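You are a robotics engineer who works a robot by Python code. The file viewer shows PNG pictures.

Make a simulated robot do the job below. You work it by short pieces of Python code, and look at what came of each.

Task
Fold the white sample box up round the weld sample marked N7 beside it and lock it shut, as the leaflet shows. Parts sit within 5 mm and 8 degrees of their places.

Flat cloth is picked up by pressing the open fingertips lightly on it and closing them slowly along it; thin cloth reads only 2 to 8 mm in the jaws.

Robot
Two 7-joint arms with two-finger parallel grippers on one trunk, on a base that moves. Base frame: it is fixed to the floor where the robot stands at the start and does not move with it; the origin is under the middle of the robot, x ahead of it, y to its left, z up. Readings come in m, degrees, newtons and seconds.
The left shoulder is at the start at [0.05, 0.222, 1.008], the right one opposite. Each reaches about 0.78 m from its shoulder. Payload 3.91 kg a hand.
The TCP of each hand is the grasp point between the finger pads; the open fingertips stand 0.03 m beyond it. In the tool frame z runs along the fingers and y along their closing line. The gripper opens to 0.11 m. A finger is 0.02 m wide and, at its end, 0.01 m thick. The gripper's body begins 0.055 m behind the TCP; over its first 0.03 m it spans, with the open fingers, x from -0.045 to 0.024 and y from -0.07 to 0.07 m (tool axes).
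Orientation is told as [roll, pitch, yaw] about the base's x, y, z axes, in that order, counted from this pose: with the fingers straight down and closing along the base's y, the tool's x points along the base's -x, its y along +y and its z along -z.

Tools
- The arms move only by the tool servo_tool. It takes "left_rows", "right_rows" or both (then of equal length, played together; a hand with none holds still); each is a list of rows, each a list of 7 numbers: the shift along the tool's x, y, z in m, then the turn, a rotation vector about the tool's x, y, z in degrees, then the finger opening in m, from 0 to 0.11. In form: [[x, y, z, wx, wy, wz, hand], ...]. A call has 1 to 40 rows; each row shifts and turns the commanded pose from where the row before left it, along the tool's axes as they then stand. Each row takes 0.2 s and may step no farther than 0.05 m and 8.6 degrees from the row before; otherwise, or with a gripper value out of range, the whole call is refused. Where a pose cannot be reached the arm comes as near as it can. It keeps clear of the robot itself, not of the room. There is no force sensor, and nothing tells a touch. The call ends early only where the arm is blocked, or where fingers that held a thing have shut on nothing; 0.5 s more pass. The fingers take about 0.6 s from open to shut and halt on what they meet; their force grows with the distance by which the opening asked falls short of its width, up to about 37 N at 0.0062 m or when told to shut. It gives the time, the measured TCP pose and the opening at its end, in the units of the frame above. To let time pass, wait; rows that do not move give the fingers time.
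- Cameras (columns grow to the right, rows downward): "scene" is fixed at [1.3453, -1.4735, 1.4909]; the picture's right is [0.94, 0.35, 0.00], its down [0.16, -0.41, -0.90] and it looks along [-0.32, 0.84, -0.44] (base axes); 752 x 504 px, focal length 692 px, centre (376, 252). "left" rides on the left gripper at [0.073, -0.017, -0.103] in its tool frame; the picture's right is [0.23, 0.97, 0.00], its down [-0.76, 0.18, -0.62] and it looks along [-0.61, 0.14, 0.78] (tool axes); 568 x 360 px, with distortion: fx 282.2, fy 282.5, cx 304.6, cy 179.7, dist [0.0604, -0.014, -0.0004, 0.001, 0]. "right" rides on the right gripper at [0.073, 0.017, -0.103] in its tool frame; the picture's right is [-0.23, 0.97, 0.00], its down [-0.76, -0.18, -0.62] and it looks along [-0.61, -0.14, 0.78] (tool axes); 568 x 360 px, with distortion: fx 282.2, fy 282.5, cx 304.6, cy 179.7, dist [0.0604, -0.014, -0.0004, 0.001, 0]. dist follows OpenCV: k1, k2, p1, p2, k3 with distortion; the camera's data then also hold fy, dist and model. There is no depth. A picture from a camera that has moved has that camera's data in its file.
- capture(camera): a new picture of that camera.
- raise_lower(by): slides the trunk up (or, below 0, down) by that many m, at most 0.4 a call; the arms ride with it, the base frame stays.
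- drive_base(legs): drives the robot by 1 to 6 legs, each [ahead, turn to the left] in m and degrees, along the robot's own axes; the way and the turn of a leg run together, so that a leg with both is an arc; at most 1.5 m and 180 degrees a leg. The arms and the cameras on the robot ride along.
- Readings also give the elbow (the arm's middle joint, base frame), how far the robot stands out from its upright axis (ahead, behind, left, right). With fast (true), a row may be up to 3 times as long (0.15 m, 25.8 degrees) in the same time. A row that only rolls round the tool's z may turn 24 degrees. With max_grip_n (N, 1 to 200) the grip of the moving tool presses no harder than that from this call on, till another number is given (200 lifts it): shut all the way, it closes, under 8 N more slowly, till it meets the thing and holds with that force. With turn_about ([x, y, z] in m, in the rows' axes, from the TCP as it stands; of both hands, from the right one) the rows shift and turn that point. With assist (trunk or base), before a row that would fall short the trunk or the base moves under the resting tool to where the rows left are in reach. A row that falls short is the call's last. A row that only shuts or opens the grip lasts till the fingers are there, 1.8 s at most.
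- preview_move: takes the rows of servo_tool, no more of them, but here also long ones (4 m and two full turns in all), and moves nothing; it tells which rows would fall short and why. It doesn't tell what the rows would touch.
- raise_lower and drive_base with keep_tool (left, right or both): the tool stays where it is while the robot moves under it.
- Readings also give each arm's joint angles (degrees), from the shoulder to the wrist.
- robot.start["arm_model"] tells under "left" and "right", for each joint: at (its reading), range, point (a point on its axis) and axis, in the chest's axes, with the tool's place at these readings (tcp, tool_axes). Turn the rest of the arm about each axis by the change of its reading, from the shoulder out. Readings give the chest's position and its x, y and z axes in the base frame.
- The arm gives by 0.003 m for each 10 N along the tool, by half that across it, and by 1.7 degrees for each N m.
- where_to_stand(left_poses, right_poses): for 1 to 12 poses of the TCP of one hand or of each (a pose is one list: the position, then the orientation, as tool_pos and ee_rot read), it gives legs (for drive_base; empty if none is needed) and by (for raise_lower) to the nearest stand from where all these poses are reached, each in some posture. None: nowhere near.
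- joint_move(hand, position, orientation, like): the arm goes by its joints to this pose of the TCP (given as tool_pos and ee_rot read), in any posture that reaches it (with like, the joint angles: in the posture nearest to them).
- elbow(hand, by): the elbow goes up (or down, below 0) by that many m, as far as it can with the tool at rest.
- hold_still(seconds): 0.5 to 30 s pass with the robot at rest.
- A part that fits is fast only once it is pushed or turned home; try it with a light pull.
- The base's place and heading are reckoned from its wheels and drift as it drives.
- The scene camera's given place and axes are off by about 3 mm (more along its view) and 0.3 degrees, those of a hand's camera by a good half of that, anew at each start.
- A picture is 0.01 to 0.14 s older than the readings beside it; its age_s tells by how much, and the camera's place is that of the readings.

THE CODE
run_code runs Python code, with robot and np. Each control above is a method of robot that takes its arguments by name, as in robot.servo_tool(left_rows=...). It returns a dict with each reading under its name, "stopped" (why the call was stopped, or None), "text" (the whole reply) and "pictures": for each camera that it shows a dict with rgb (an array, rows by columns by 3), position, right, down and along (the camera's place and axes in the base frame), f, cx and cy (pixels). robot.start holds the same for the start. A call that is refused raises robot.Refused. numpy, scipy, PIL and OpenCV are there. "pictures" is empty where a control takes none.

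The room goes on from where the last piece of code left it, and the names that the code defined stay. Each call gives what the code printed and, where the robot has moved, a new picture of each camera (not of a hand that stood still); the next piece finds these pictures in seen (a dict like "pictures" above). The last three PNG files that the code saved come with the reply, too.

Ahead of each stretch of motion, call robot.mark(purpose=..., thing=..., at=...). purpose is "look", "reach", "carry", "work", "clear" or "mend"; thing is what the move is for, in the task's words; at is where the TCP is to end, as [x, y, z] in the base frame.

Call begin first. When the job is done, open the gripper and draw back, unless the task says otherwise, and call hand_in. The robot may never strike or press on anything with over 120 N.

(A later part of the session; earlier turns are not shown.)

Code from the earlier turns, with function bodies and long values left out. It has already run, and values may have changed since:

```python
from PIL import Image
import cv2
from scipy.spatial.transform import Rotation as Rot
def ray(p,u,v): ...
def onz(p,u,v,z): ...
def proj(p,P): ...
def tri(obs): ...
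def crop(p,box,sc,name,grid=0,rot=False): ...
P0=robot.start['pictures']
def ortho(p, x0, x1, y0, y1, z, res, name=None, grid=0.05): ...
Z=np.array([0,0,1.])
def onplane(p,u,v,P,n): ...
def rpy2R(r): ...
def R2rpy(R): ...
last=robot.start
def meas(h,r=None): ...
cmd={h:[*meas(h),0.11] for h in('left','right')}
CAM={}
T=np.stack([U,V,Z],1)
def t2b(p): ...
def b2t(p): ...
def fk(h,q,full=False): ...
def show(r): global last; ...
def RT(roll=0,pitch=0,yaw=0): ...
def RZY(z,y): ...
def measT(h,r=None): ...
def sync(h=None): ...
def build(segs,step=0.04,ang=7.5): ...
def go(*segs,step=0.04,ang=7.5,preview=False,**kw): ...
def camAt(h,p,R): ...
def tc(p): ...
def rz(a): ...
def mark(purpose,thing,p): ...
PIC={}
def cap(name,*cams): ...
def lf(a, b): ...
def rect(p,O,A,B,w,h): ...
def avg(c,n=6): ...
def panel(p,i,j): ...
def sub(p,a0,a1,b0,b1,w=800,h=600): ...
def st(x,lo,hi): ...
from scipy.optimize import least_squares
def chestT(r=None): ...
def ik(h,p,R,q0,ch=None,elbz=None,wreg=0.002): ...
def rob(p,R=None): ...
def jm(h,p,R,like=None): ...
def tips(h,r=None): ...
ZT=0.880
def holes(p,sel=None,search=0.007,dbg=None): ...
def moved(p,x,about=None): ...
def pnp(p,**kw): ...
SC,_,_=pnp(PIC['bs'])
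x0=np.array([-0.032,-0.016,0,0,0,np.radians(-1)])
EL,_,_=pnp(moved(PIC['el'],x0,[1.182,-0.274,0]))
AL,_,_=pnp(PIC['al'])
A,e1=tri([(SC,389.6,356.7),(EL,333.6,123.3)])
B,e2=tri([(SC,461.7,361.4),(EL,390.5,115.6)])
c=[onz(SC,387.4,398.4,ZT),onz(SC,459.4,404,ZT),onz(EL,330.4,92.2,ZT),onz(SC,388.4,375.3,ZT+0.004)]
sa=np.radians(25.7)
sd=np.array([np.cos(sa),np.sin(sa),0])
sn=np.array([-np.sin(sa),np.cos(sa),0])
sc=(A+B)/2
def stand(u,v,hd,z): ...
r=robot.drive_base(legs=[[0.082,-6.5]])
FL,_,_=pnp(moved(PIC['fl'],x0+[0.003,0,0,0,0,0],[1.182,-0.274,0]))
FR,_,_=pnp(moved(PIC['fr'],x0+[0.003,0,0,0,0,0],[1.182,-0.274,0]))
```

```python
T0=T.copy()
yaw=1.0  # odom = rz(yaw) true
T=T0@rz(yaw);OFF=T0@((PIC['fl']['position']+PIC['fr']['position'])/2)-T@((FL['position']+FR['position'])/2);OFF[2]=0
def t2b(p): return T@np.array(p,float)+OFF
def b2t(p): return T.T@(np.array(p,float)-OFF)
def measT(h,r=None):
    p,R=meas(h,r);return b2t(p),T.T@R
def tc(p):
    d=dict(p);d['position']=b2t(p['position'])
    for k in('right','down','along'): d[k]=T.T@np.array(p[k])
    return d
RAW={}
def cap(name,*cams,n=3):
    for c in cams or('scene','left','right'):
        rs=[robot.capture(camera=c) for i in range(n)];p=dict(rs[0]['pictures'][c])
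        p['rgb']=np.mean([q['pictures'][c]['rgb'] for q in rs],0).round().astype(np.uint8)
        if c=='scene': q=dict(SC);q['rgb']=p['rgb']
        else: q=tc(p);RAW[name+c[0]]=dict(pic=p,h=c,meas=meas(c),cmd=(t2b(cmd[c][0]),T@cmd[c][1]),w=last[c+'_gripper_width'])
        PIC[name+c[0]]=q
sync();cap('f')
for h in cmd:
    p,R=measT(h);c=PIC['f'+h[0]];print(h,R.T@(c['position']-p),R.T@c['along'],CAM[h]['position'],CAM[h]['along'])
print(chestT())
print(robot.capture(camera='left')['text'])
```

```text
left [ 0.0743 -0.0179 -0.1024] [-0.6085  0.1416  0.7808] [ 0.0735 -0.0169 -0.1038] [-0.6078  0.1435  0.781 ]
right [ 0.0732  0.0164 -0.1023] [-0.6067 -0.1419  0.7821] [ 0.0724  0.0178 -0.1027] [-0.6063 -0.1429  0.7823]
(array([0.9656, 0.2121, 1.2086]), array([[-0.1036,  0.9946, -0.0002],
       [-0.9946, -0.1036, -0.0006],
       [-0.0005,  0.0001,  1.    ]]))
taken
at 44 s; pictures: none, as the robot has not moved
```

```python
sa=np.radians(26);sd=np.array([np.cos(sa),np.sin(sa),0]);sn=np.array([-np.sin(sa),np.cos(sa),0]);sc=np.array([1.2538,-0.436,ZT])
t=np.radians(12);zg=-sd*np.sin(t)-Z*np.cos(t);Rg=RZY(zg,-sn)
pg=sc+Z*0.049+sd*0.003
pre=pg-zg*0.06
segs=[dict(left=([1.22,-0.345,1.09],Rot.from_matrix([cmd['left'][1],Rg]).mean([0.4,0.6]).as_matrix(),0.06),ramp=True),dict(left=(pre,Rg,0.045),ramp=True)]
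r=go(*segs,preview=True)
if 'every row' in r['text']:
    mark('reach','weld sample N7',pg)
    r=go(*segs,step=0.03,ang=7)
    cap('g');GL,_,_=pnp(PIC['gl'])
    crop(GL,(200,20,420,200),7,'l.png',grid=10)
```

```text
9 every row is in reach
t 46.5 stopped None
left T [ 1.2665 -0.4287  0.9869] rpy [-0.2, -12.2, -166.0] w 0.0449 q [78.3, 36.1, -66.3, 38.8, 81.6, -86.5, -58.2] elb [ 1.3136 -0.1216  1.1628]
right T [ 0.7237 -0.1938  1.1705] rpy [-0.3, -30.0, -97.5] w 0.11 q [87.6, 54.9, -59.3, 123.4, 79.1, -98.3, 53.7] elb [0.4888 0.0262 1.2123]
chest [0.9659 0.2124 1.2086] [1.0119, 0.0037, -107.8]
left err mm [-1.2  0.5 -0.8] deg [ 0.1  0.3 -0.2]
holes 18 shift mm [ 0.5  3.2 -0.6] deg [0.06 0.29 0.03] rms px 0.31
at 46 s; pictures: scene, left, l.png
```

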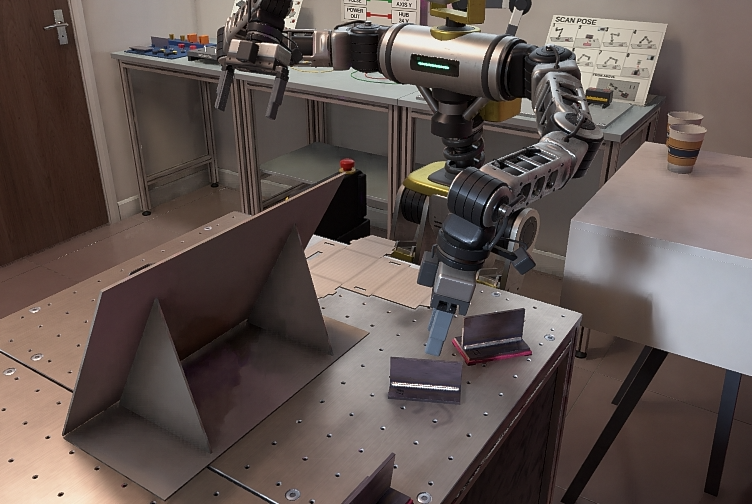

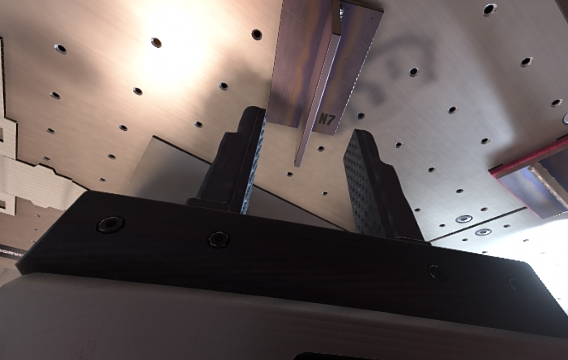

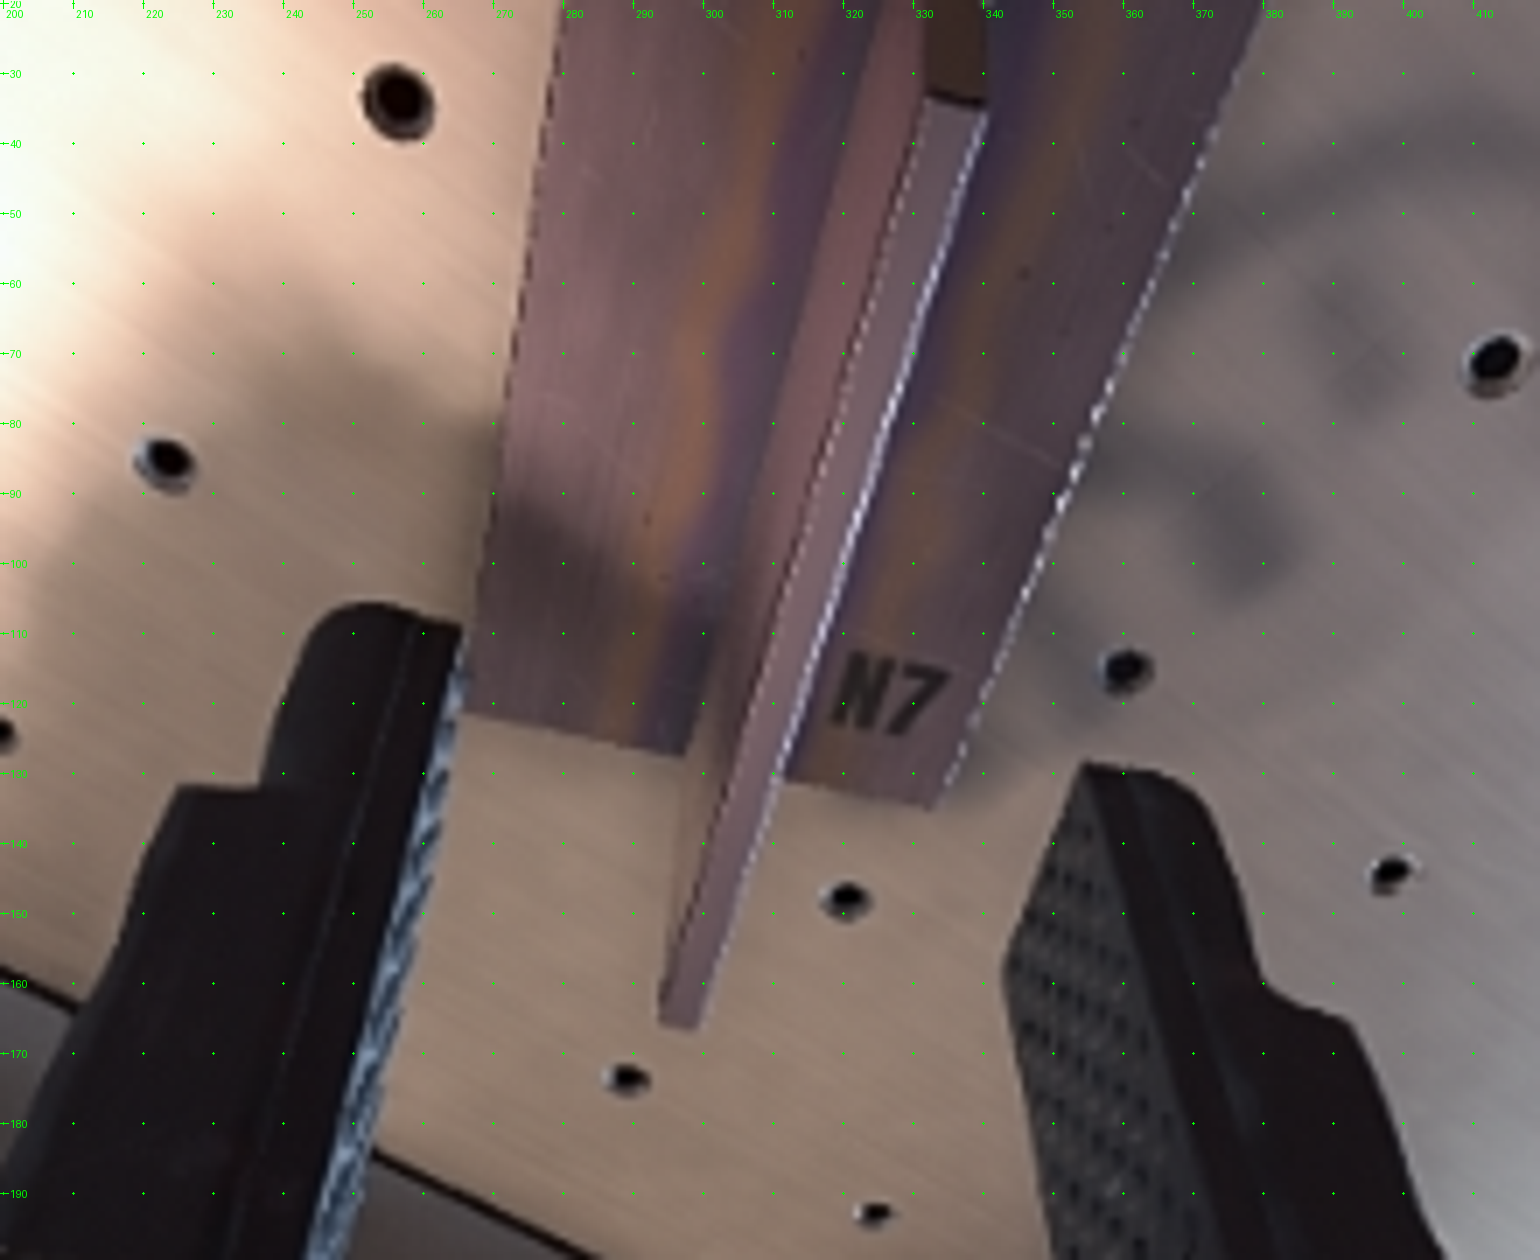

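```python
NOM={}
for h,s in(('left',1),('right',-1)):
    al=np.array([-0.607,0.1425*s,0.7818]);al/=np.linalg.norm(al);ri=np.cross([0,0,-1],al);ri/=np.linalg.norm(ri)
    NOM[h]=dict(position=np.array([0.073,-0.017*s,-0.103]),along=al,right=ri,down=np.cross(al,ri))
print(NOM);CAM=dict(NOM)
c=camAt('left',np.zeros(3),np.eye(3))
for uv in[(265.6,109),(354.2,128.5),(342.6,157)]: print(onz(c,*uv,0.03))
for uv in[(336,34.3),(296.3,166.3)]: print(onz(GL,*uv,ZT+0.049))
# tool pose implied by the camera fit
def toolFromCam(h,q):
    c=CAM[h];R=np.stack([q[k] for k in('right','down','along')],1)@np.stack([c[k] for k in('right','down','along')],1).T
    return q['position']-R@c['position'],R
p,R=toolFromCam('left',GL);print(p,(p-cmd['left'][0])*1000,(p-sc)@sn,np.degrees(Rot.from_matrix(R@cmd['left'][1].T).as_rotvec()))
print(proj(SC,[p+R@[x,y,0.03] for x in(-.01,.01) for y in(-0.0225,0.0225,0.0325)]))
crop(PIC['gs'],(400,160,560,370),6,'s.png',grid=10)
```

```text
{'left': {'position': array([ 0.073, -0.017, -0.103]), 'along': array([-0.607 ,  0.1425,  0.7818]), 'right': array([0.2285, 0.9735, 0.    ]), 'down': array([-0.7611,  0.1787, -0.6235])}, 'right': {'position': array([ 0.073,  0.017, -0.103]), 'along': array([-0.607 , -0.1425,  0.7818]), 'right': array([-0.2285,  0.9735,  0.    ]), 'down': array([-0.7611, -0.1787, -0.6235])}}
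[ 0.0093 -0.0221  0.03  ]
[0.0091 0.0247 0.03  ]
[-0.0094  0.0244  0.03  ]
[ 1.2989 -0.4148  0.929 ]
[ 1.2099 -0.4582  0.929 ]
[ 1.2663 -0.4252  0.9876] [-1.3591  4.0007 -0.0748] 0.004191614789279684 [ 0.1499  0.5389 -0.3038]
[[427.2646 329.699 ]
 [424.9754 347.9779]
 [424.44   352.2539]
 [441.082  333.3072]
 [439.382  351.7479]
 [438.9843 356.0617]]
at 46 s; pictures: s.png
```

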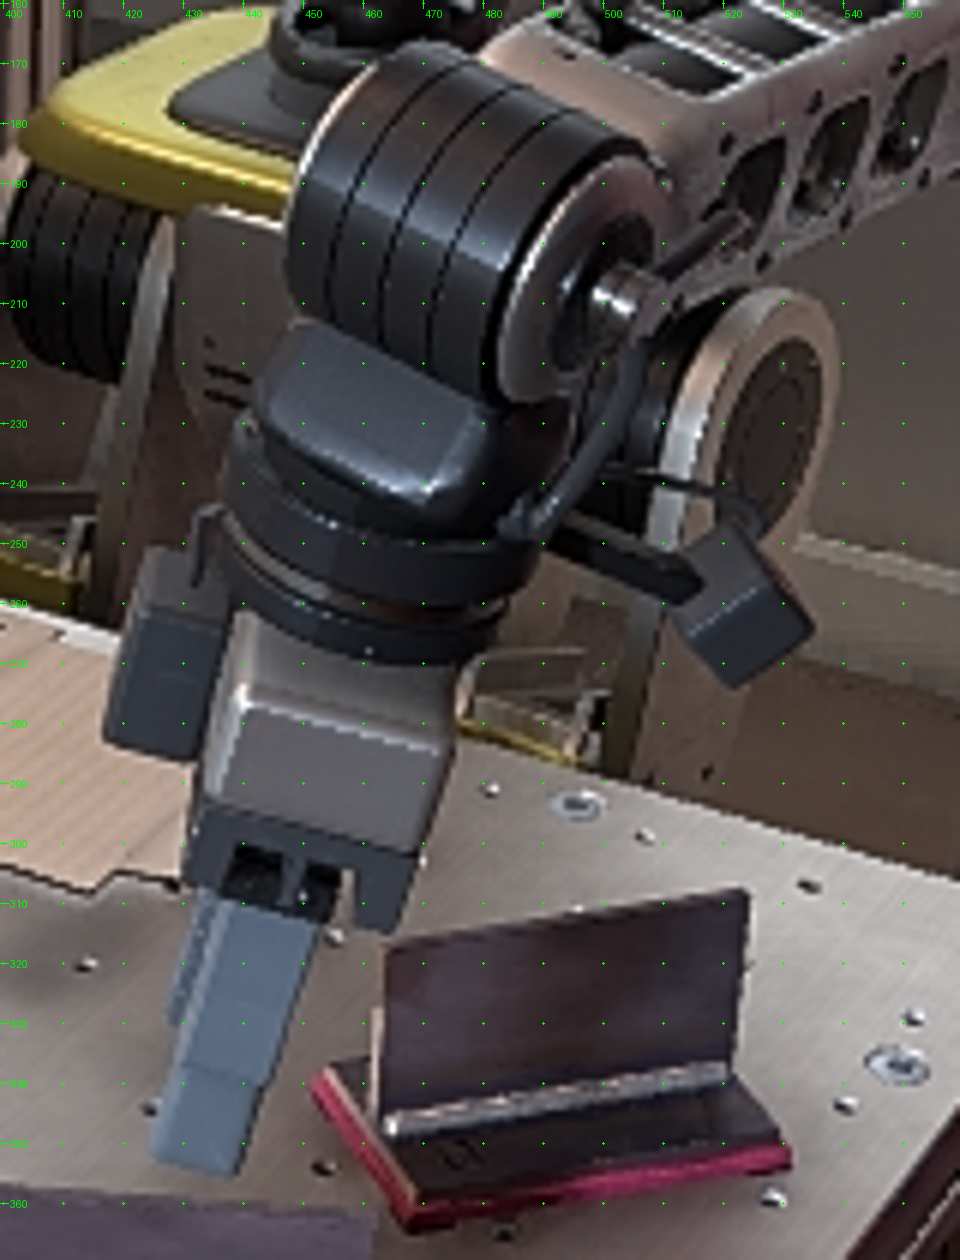

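```python
a=crop(P0['left'],(170,80,215,115),14,'x.png',grid=5);b=crop(P0['left'],(390,130,435,175),14,'x.png',grid=5)
c1=crop(PIC['ar'],(175,130,220,175),14,'x.png',grid=5);d=crop(PIC['ar'],(405,80,450,130),14,'x.png',grid=5)
im=Image.new('RGB',(1260,1330));im.paste(a,(0,0));im.paste(b,(630,0));im.paste(c1,(0,630));im.paste(d,(630,630));im.save('x.png')
```

```text
at 46 s; pictures: x.png
```

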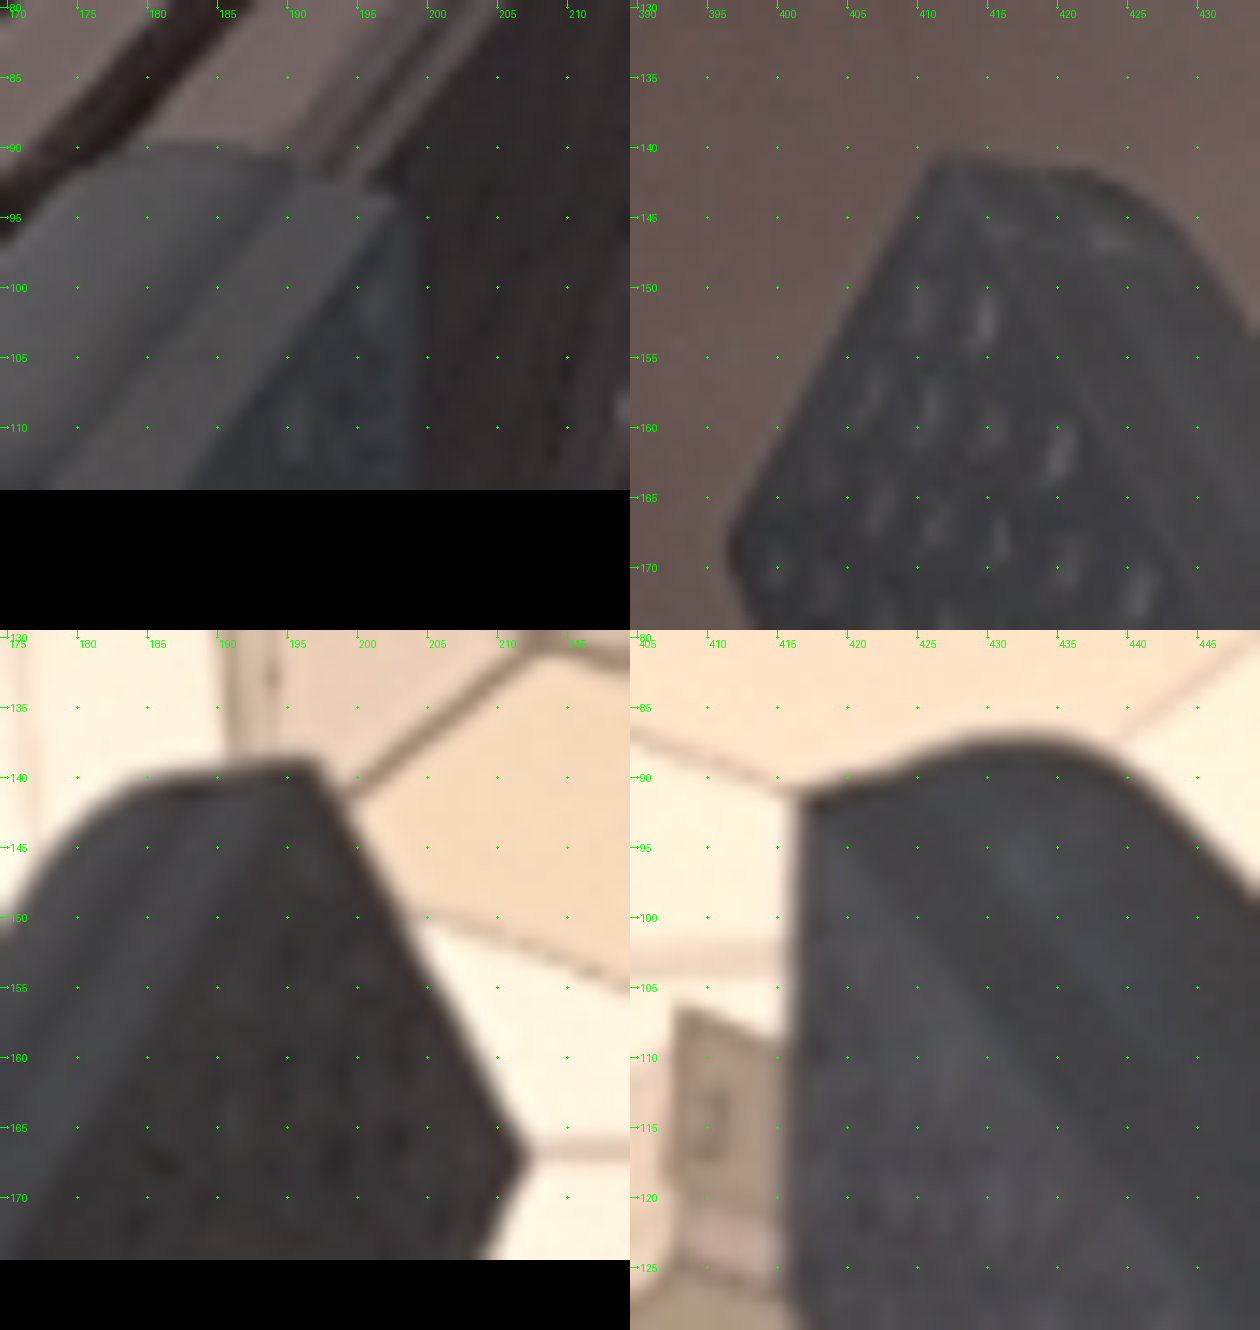

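```python
FO=[('left',0.11,-1,1,(198.5,93.3)),('left',0.11,1,1,(411,140)),('left',0.11,1,-1,(396,168.4)),
    ('left',0.045,-1,1,(265.8,109)),('left',0.045,1,1,(354,128.5)),('left',0.045,1,-1,(342.4,157.3)),
    ('right',0.11,-1,1,(197.3,138.5)),('right',0.11,-1,-1,(212.8,167)),('right',0.11,1,1,(416,91.1)),('right',0.11,1,-1,(415.3,126))]
def nomTool(h,q):
    c=NOM[h];R=np.stack([q[k] for k in('right','down','along')],1)@np.stack([c[k] for k in('right','down','along')],1).T
    R=Rot.from_matrix(R).as_matrix();return q['position']-R@c['position'],R
OBS=[] # (group,hand,tool pose in the provisional frame,G,uv)
TP,OFFP=T.copy(),OFF.copy()
def prov(p):
    d=dict(p);d['position']=TP.T@(p['position']-OFFP)
    for k in('right','down','along'): d[k]=TP.T@np.array(p[k])
    return d
for g,h,p in[(1,'left',PIC['al']),(1,'left',PIC['cl']),(1,'right',PIC['cr']),(2,'left',moved(PIC['el'],x0,[1.182,-0.274,0])),(2,'right',moved(PIC['er'],x0,[1.182,-0.274,0]))]:
    _,G,uv=pnp(p);OBS.append((g,h,nomTool(h,p),G,uv))
def addobs(name,**kw):
    w=RAW[name];_,G,uv=pnp(PIC[name],**kw);p1,R1=nomTool(w['h'],prov(w['pic']));p2,R2=TP.T@(w['meas'][0]-OFFP),TP.T@w['meas'][1]
    OBS.append((0,w['h'],((p1+p2)/2,Rot.from_matrix([R1,R2]).mean().as_matrix()),G,uv))
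for n in('fl','fr','gl'): addobs(n)
def rod(v): return cv2.Rodrigues(np.array(v,float))[0]
def calib():
    global T,OFF,TIP
    def setcam(x):
        for i,h in enumerate(('left','right')):
            m=x[6*i:6*i+6];CAM[h]={k:(NOM[h][k]+m[:3] if k=='position' else rod(m[3:])@NOM[h][k]) for k in NOM[h]}
    ctr=np.array([0.95,-0.2,ZT])
    def f(x):
        setcam(x);e=[]
        for i in(0,6): e+=[*(x[i:i+3]/0.0018),*(x[i+3:i+6]/np.radians(0.2))]
        zt,hw,gp=x[12:15];e+=[zt/0.002,hw/0.001,gp/0.0005]
        for h,w,sy,sx,uv in FO: e+=list((proj(camAt(h,np.zeros(3),np.eye(3)),[sx*(0.0095+hw),sy*(w/2+gp),0.03+zt])[0]-uv)/0.4)
        e+=[x[16]/0.001,x[17]/0.001]
        for k,(g,h,(p,R),G,uv) in enumerate(OBS):
            b=x[18+3*g:21+3*g];n=x[27+6*k:33+6*k];B=rod([x[16],x[17],b[2]])
            P=ctr+B@(p-ctr)+[b[0],b[1],x[15]]+n[:3];RR=rod(n[3:])@B@R
            d=(proj(camAt(h,P,RR),G)-uv).ravel()/0.35
            e+=[*(d/(1+(d/2)**2)**0.4),*(n[:3]/0.0005),*(n[3:]/np.radians(0.1))]
        return np.array(e)
    s=least_squares(f,np.zeros(27+6*len(OBS)),x_scale=0.001);x=s.x;setcam(x)
    sg=np.sqrt(np.diag(np.linalg.inv(s.jac.T@s.jac)))
    print('mountL',(x[:6]*1000).round(1),'mountR',(x[6:12]*1000).round(1),'tip,hw,gap',(x[12:15]*1000).round(1),'z,rx,ry',(x[15:18]*1000).round(1),'xy yaw',(x[18:21]*1000).round(1),'cost',round(s.cost),len(s.fun))
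    print('sig',(sg[12:21]*1000).round(1));print((x[27:].reshape(-1,6)*1000).round(1)[-4:])
    B=rod([x[16],x[17],x[20]]);d=np.array([x[18],x[19],x[15]])
    T=TP@B.T;OFF=OFFP+TP@(ctr-B.T@(ctr+d));TIP=0.03+x[12]
def recal():
    old={h:(t2b(cmd[h][0]),T@cmd[h][1]) for h in cmd};calib()
    for h in cmd: cmd[h][:2]=[b2t(old[h][0]),T.T@old[h][1]]
CAM={};recal();print(cmd['left'][0],(cmd['left'][0]-sc)@sn)
```

```text
holes 35 shift mm [-7.6 -2.3 -0.4] deg [-0.28 -0.05 -0.14] rms px 0.19
holes 33 shift mm [-5.8 -1.  -0.3] deg [-0.25  0.03 -0.18] rms px 0.52
holes 24 shift mm [-5.9 -0.9 -0.1] deg [-0.09 -0.05 -0.29] rms px 0.18
holes 48 shift mm [3.  1.9 0.4] deg [-0.    0.34 -0.13] rms px 0.25
holes 56 shift mm [ 5.  -2.1 -3.2] deg [-0.2   0.16 -0.1 ] rms px 0.34
holes 43 shift mm [-0.1  1.6  0.5] deg [0.09 0.39 0.02] rms px 0.23
holes 38 shift mm [ 0.5 -1.8 -1.8] deg [-0.25  0.22  0.03] rms px 0.22
holes 18 shift mm [ 0.5  3.2 -0.6] deg [0.06 0.29 0.03] rms px 0.31
mountL [ 0.4 -0.8 -0.5  4.  -1.5 -1.5] mountR [-1.7  0.1  2.4  2.7 -1.9 -0.2] tip,hw,gap [-0.2 -0.1  0.7] z,rx,ry [-0.5 -0.5  0.5] xy yaw [-0.4  1.3  1.5] cost 136 675
sig [1.  0.1 0.2 0.8 0.7 0.6 0.5 0.5 1.2]
[[ 0.3 -0.4 -0.8  0.5  0.4 -0.2]
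 [ 0.  -0.   0.1  0.5  1.  -0.8]
 [-0.  -0.3 -0.1 -1.2  1.3  0.9]
 [-0.   0.3  0.3 -0.9  0.7 -2.2]]
[ 1.2677 -0.4274  0.9872] 0.0016661030532763616
at 46 s; pictures: none, as the robot has not moved
```

```python
sc=np.array([1.2542,-0.4363,ZT]);pg=sc+Z*0.049+sd*0.003
mark('reach','weld sample N7',pg)
r=go(dict(left=(pg,Rg,0.03),step=0.02,ramp=True),dict(left=(None,None,0.0)),dict(left=(None,None,0.0)))
cap('h','left','scene')
a=ortho(AL,0.82,1.2,-0.35,-0.04,ZT+0.0018,0.0004,grid=0.02);b=ortho(SC,0.82,1.2,-0.35,-0.04,ZT+0.0018,0.0004,grid=0.02)
Image.fromarray(np.hstack([np.array(a),np.array(b)])).save('o.png')
```

```text
t 48.1 stopped None
left T [ 1.2554 -0.4347  0.9284] rpy [0.0, -12.3, -166.1] w 0.0048 q [74.3, 29.7, -65.8, 28.5, 80.3, -79.9, -63.1] elb [ 1.2879 -0.131   1.1433]
right T [ 0.7234 -0.1927  1.1701] rpy [-0.3, -30.0, -97.6] w 0.11 q [87.6, 54.9, -59.3, 123.4, 79.1, -98.3, 53.7] elb [0.4882 0.027  1.2119]
chest [0.9651 0.2138 1.2079] [1.0119, 0.0037, -107.8]
left err mm [-1.5  0.2 -0.6] deg [-0.2  0.3 -0.2]
at 48 s; pictures: scene, left, o.png
```

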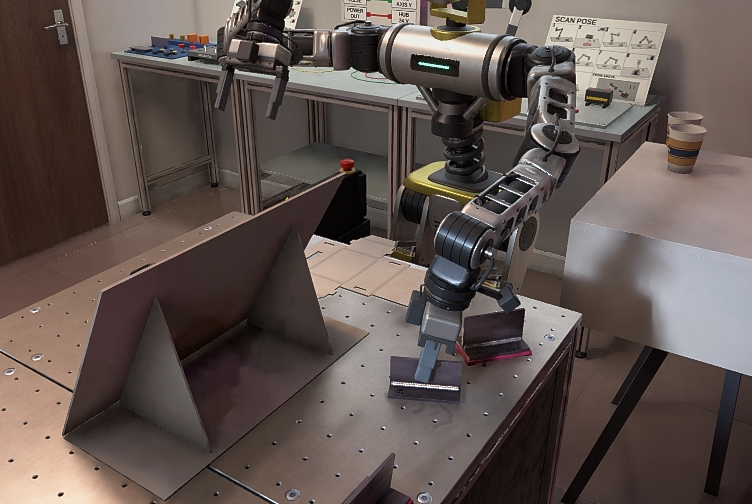

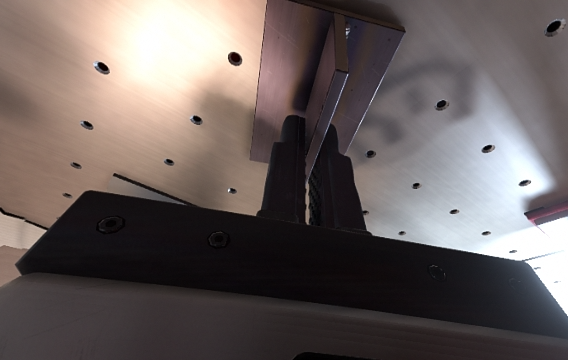

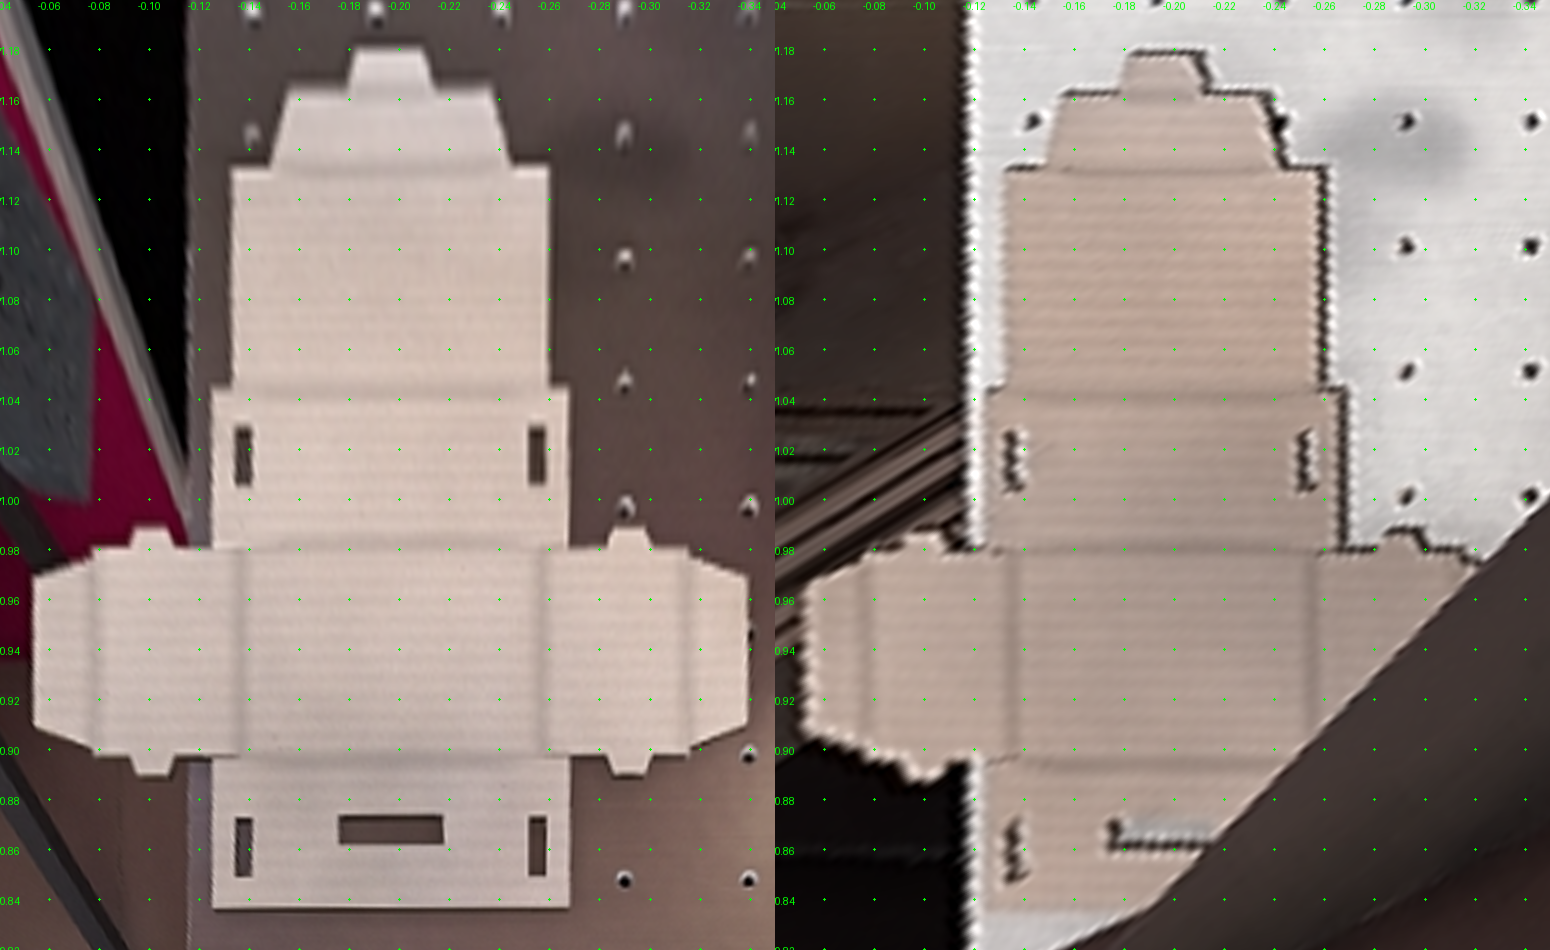

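```python
BC=np.array([0.939,-0.1962,ZT]);Rp=rz(64)@Rg
pp=BC+[0,0.002,0.051]
segs=[dict(left=(pg+[0,0.004,0.025],Rg),step=0.015),dict(left=([1.235,-0.39,0.995],rz(8)@Rg)),dict(left=([1.185,-0.29,1.005],rz(25)@Rg)),dict(left=([1.125,-0.225,1.0],rz(40)@Rg)),dict(left=([1.03,-0.198,0.985],rz(56)@Rg)),dict(left=(pp+[0,0,0.022],Rp),step=0.025)]
r=go(*segs,preview=True)
if 'every row' in r['text']:
    mark('carry','weld sample N7',pp)
    r=go(*segs,step=0.033)
    cap('i');IL,_,_=pnp(PIC['il'])
    crop(IL,(100,0,520,230),4,'l.png',grid=10)
```

```text
17 every row is in reach
t 52.4 stopped None
left T [ 0.9381 -0.1948  0.9515] rpy [0.1, -12.1, -102.1] w 0.0048 q [67.2, 17.2, -78.7, 104.5, 57.5, -98.9, 87.3] elb [ 1.2224 -0.1358  1.0994]
right T [ 0.7233 -0.1929  1.17  ] rpy [-0.3, -30.0, -97.6] w 0.11 q [87.6, 54.9, -59.3, 123.4, 79.1, -98.3, 53.7] elb [0.4857 0.028  1.2082]
chest [0.965  0.2135 1.2077] [1.0119, 0.0037, -107.8]
left err mm [-0.9 -0.6 -1.5] deg [-0.1 -0.1 -0.2]
holes 15 shift mm [0.1 0.9 1.5] deg [ 0.2   0.35 -0.25] rms px 0.38
at 52 s; pictures: scene, left, l.png
```

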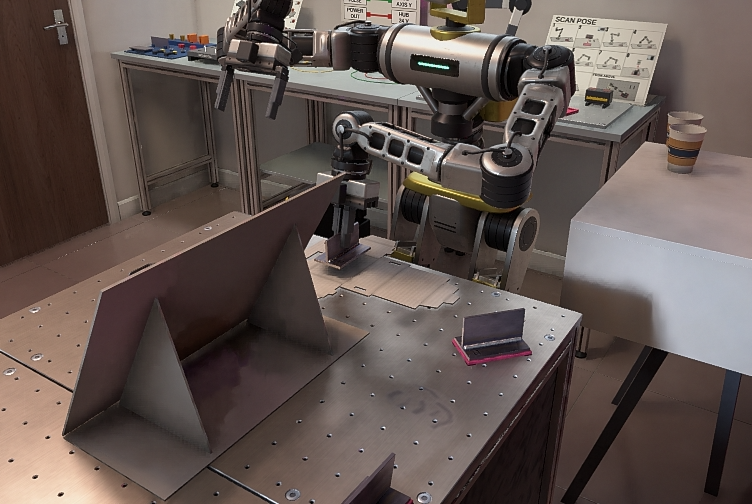

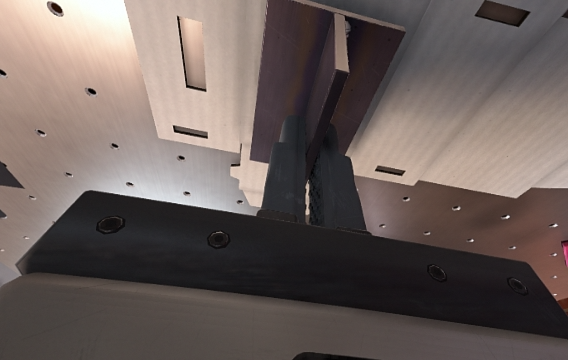

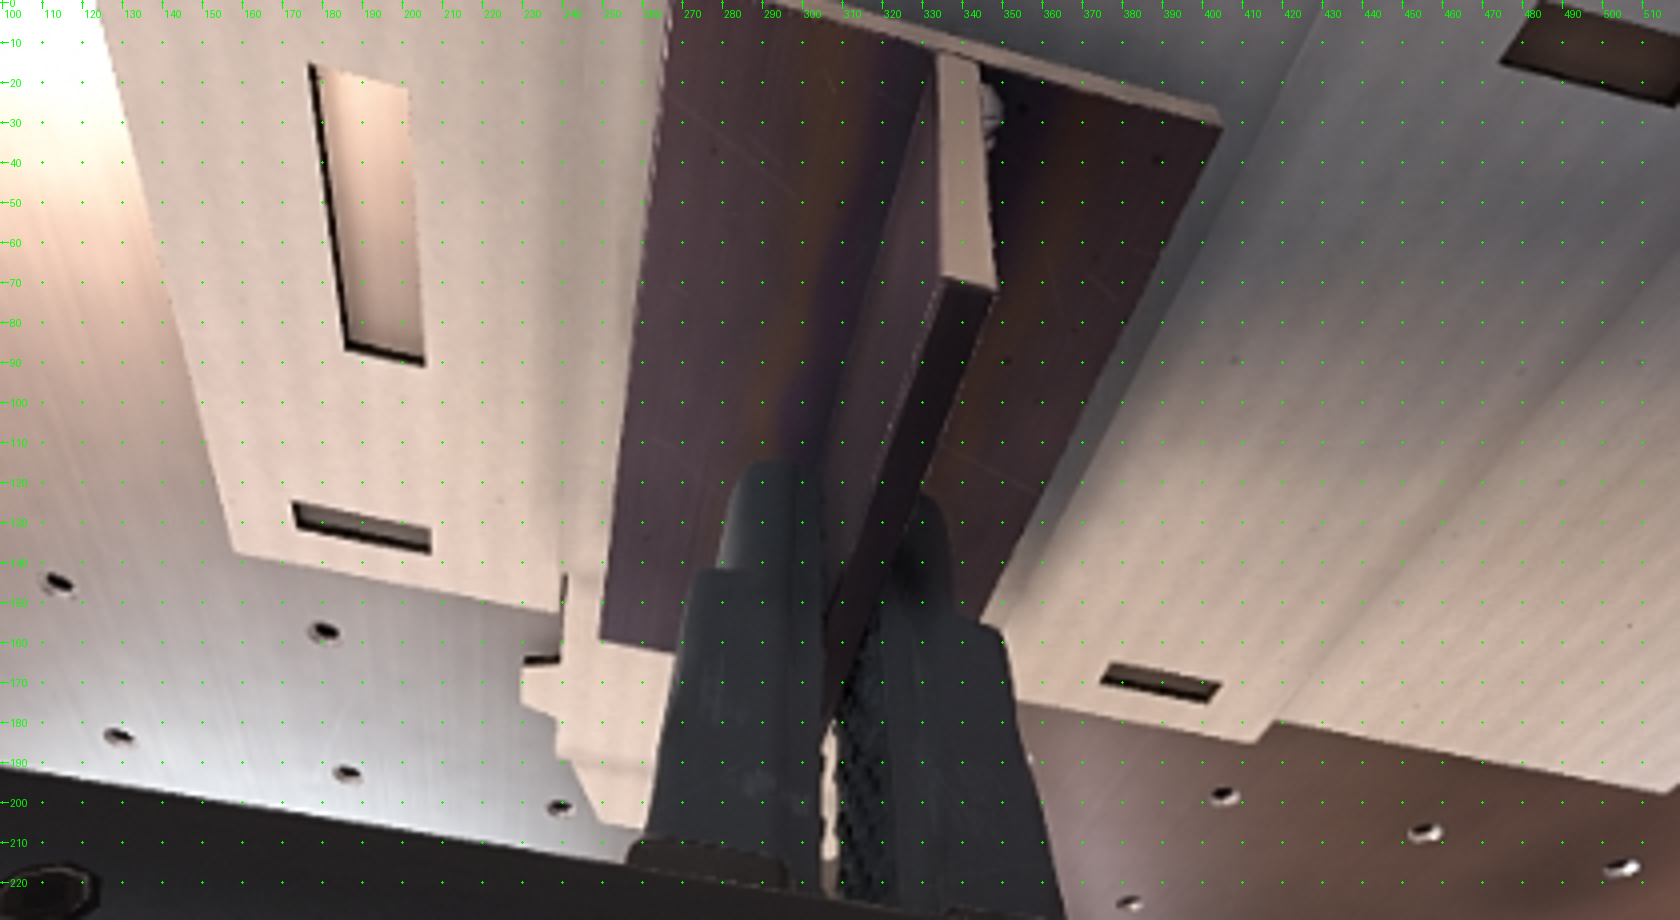

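```python
I=PIC['il']
for n,uv in dict(s1=(176.3,15.2),s2=(201.3,21.3),s3=(205.6,91.3),s4=(185.3,87),fs1=(172.3,124.5),fs2=(207,130.8),fs3=(207,138),fs4=(173,131.3),fc=(157.5,137.3),fe=(239,152.3),cut=(240.5,142.5),bs1=(377,164.7),bs2=(404.8,170),bs3=(401.3,175.3),bs4=(373.7,170),bc=(413,185),ns=(474,14.7),ns2=(518,26.5),tab1=(230,166),tab2=(229.3,175),df=(250,205)).items():
    print(n,((onz(IL,*uv,ZT+0.002)-BC)*1000).round(1),((onz(I,*uv,ZT+0.002)-BC)*1000).round(1))
# sample pose in the camera's frame
pts=np.array([[0.03,0.05,0.004],[-0.03,-0.05,0.004],[-0.002,0.05,0.049],[0.002,0.05,0.049],[-0.002,0.05,0.004],[0.03,0.05,0]])
uv=np.array([[405.3,31.3],[249,159.3],[335,68.3],[348.6,71.3],[333,12.5],[402.5,26]])
s=least_squares(lambda x:np.r_[(proj(IL,BC+x[:3]+pts@rod(x[3:]).T)-uv).ravel(),x[3:]/0.01],[0,0,0.022,0,0,0]);print(s.x*1000,s.fun.round(1))
ortho(IL,0.82,1.1,-0.36,-0.1,ZT+0.002,0.00025,'o.png',grid=0.02)
```

```text
s1 [-77.   19.7   2. ] [-75.2  18.7   2. ]
s2 [-64.6  20.    2. ] [-63.  19.   2.]
s3 [-64.9 -22.3   2. ] [-63.1 -23.    2. ]
s4 [-77.3 -22.5   2. ] [-75.4 -23.2   2. ]
fs1 [-89.8 -56.8   2. ] [-87.6 -57.2   2. ]
fs2 [-65.7 -56.1   2. ] [-63.8 -56.6   2. ]
fs3 [-66.1 -63.4   2. ] [-64.2 -63.8   2. ]
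fs4 [-90.2 -63.4   2. ] [-88.  -63.7   2. ]
fc [-102.5  -72.8    2. ] [-100.1  -73.1    2. ]
fe [-42.  -72.2   2. ] [-40.3 -72.6   2. ]
cut [-41.3 -61.3   2. ] [-39.6 -61.7   2. ]
bs1 [ 66.8 -56.7   2. ] [ 68.1 -57.4   2. ]
bs2 [ 90.4 -56.7   2. ] [ 91.7 -57.4   2. ]
bs3 [ 90.8 -63.4   2. ] [ 92.1 -64.1   2. ]
bs4 [ 66.9 -63.3   2. ] [ 68.1 -63.9   2. ]
bc [105.9 -72.2   2. ] [107.3 -73.    2. ]
ns [67.9 54.2  2. ] [68.4 53.3  2. ]
ns2 [91.8 53.9  2. ] [92.3 53.   2. ]
tab1 [-48.8 -90.6   2. ] [-46.9 -90.9   2. ]
tab2 [ -49.2 -102.6    2. ] [ -47.3 -102.9    2. ]
df [ -28.5 -143.6    2. ] [ -26.6 -143.9    2. ]
[-0.3775 -0.6868 23.4699 -0.4038  4.0214 -7.9397] [-0.8 -0.6  0.5  0.6  0.6  0.2 -1.1  0.   0.6 -0.7  0.5  0.7 -0.   0.4
 -0.8]
at 52 s; pictures: o.png
```

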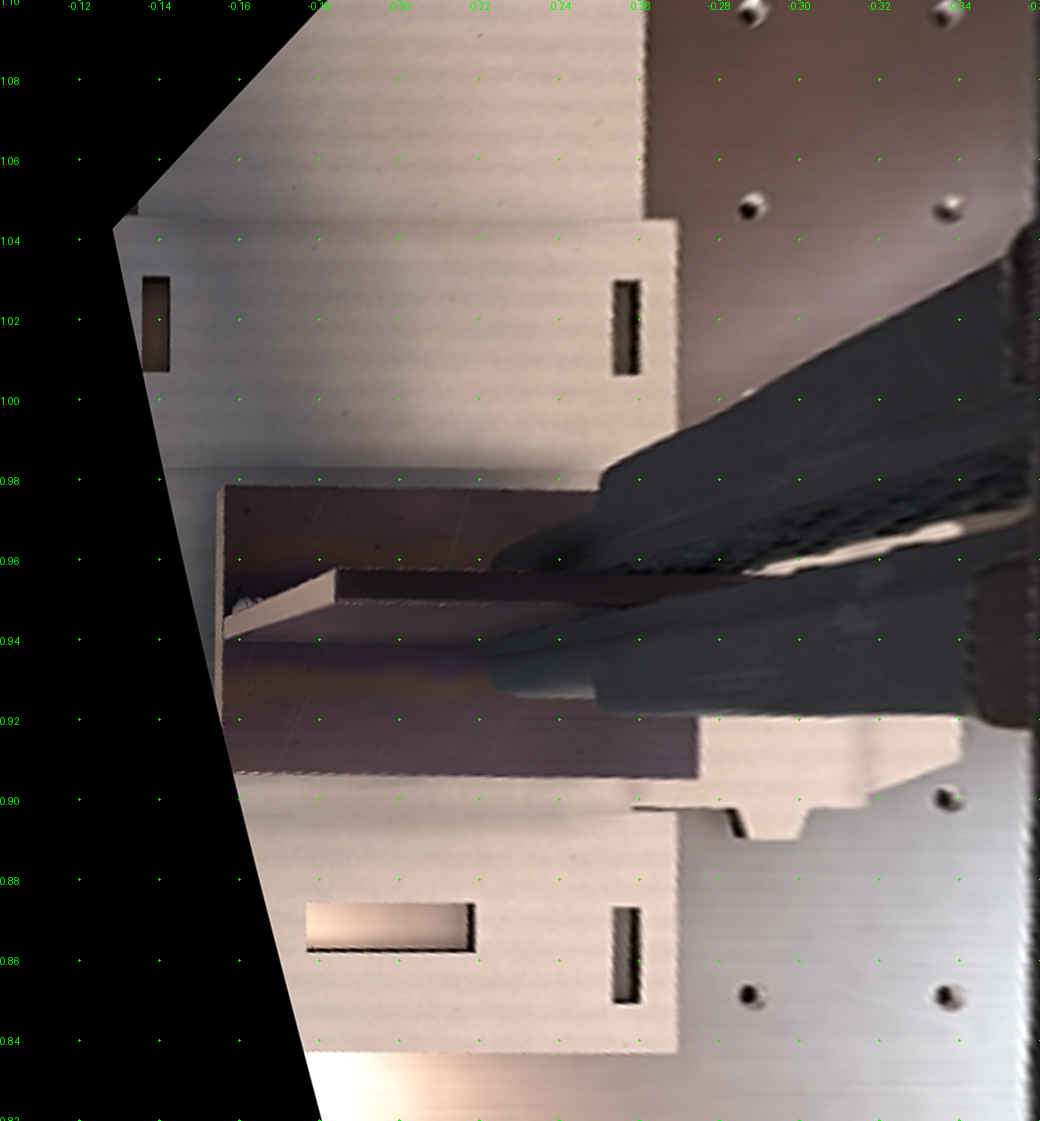

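```python
pp=cmd['left'][0]+[0.0012,-0.0006,-0.0215]
mark('carry','weld sample N7',pp)
r=go(dict(left=(pp,rz(0.2)@Rp),step=0.008))
def rx(a): return Rot.from_euler('x',a,degrees=True).as_matrix()
def ry(a): return Rot.from_euler('y',a,degrees=True).as_matrix()
eu,ev=np.array([1.,0,0]),np.array([0,1.,0])
BC=np.array([0.9402,-0.1972,ZT])
Rdown=RZY(-Z,eu)   # camera on the robot's side
def at(pt,R,loc): return np.array(pt)-R@np.array(loc)
Rn=rx(-35)@Rdown;print(Rn)
hn=BC+[0,0.059,0.001]
pn=at(hn+[0,0.028,-0.003],Rn,[-0.0095,0,0.03])
segs=[dict(left=(pn,Rn,0.11))]+[dict(left=(hn+[0,min(a/20,1)*0.03,0]+rx(a)@(pn-hn),rx(a)@Rn)) for a in range(8,97,8)]
r=go(*segs,ang=8.5,preview=True)
q=last['left_joint angles']
for s_ in segs[::2]:
    o=ik('left',*s_['left'][:2],q);q=o[0];print(o)
```

```text
t 53.3 stopped None
left T [ 0.9384 -0.1944  0.93  ] rpy [-0.1, -12.4, -101.8] w 0.0048 q [65.1, 17.5, -80.2, 103.7, 55.0, -96.7, 87.3] elb [ 1.2239 -0.1286  1.0894]
right T [ 0.7229 -0.1925  1.1699] rpy [-0.3, -30.0, -97.6] w 0.11 q [87.6, 54.9, -59.3, 123.4, 79.1, -98.3, 53.7] elb [0.4891 0.0268 1.2107]
chest [0.9651 0.2139 1.2078] [1.0119, 0.0038, -107.8]
left err mm [-1.8  0.4 -1.5] deg [-0.4  0.1 -0.1]
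[[ 0.      1.      0.    ]
 [ 0.8192  0.     -0.5736]
 [-0.5736  0.     -0.8192]]
15 every row is in reach
(array([  56.9,   11.8, -101.3,  124.2,   21.4, -110.3,  113.1]), 0.0, array([ 1.198, -0.107,  1.043]))
(array([  52.8,   13.6,  -87.9,  125.1,   37. , -110.6,  106.5]), 0.0, array([ 1.207, -0.097,  1.031]))
(array([  48.3,   14.1,  -73.5,  119.6,   51.8, -112.1,   97.3]), 0.0, array([ 1.212, -0.086,  1.017]))
(array([  47.1,   12.8,  -63.9,  109.1,   66.2, -113.9,   89.8]), 0.0, array([ 1.207, -0.084,  1.014]))
(array([  50.6,   12.2,  -62.3,   95.2,   81.8, -113.2,   83.9]), 0.0, array([ 1.202, -0.096,  1.028]))
(array([  53.9,    9.8,  -63.8,   78.4,   95.1, -114.9,   76.4]), 0.0, array([ 1.189, -0.105,  1.041]))
(array([  61.6,    6.2,  -77.1,   57.8,  114.4, -115. ,   65.3]), 0.0, array([ 1.167, -0.123,  1.07 ]))
at 53 s; pictures: scene, left
```

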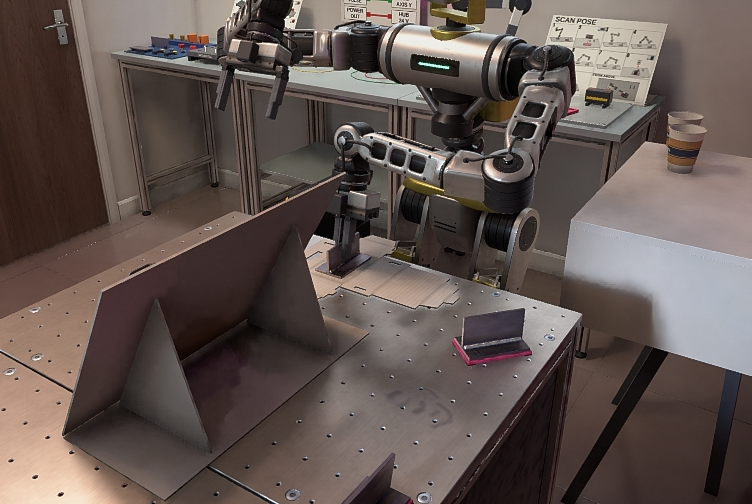

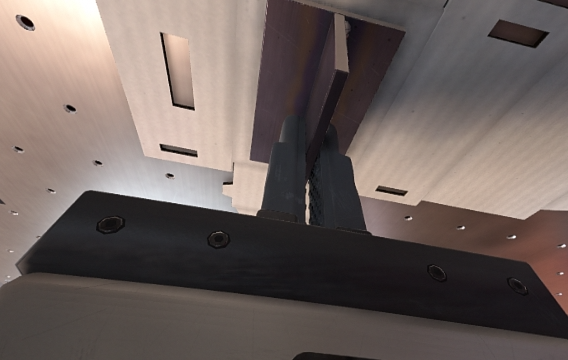

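```python
cap('j','left')
Rn=rx(-42)@Rdown
pn=at(hn+[0.001,0.046,-0.003],Rn,[-0.0095,0,0.03])
p0=cmd['left'][0]
segs=[dict(left=(None,None,0.04)),dict(left=(p0+[0,0.05,0.012],rx(-12)@Rp,0.11)),dict(left=(pn+[0,0.004,0.018],Rn,0.11)),dict(left=(pn,Rn,0.104),step=0.01)]
r=go(*segs,*[dict(left=(hn+[0,min(a/24,1)*0.03,0]+rx(a)@(pn-hn),rx(a)@Rn)) for a in range(8,97,8)],ang=8.5,preview=True)
if 'every row' in r['text']:
    mark('reach','side wall of the white sample box',pn)
    r=go(*segs,step=0.025)
    cap('k');crop(PIC['kl'],(100,0,520,230),4,'l.png',grid=10)
```

```text
20 every row is in reach
t 56.1 stopped None
left T [ 0.9424 -0.0651  0.8919] rpy [0.0, -42.2, -101.9] w 0.1041 q [66.0, 4.0, -116.1, 125.0, 23.3, -112.3, 130.0] elb [ 1.1568 -0.1277  1.0785]
right T [ 0.7229 -0.1926  1.1696] rpy [-0.3, -30.0, -97.6] w 0.11 q [87.6, 54.9, -59.3, 123.4, 79.1, -98.3, 53.7] elb [0.4891 0.0268 1.2107]
chest [0.965  0.2137 1.208 ] [1.0119, 0.0037, -107.8]
left err mm [ 1.2 -0.  -2. ] deg [-0.2  0.  -0. ]
at 56 s; pictures: scene, left, l.png
```

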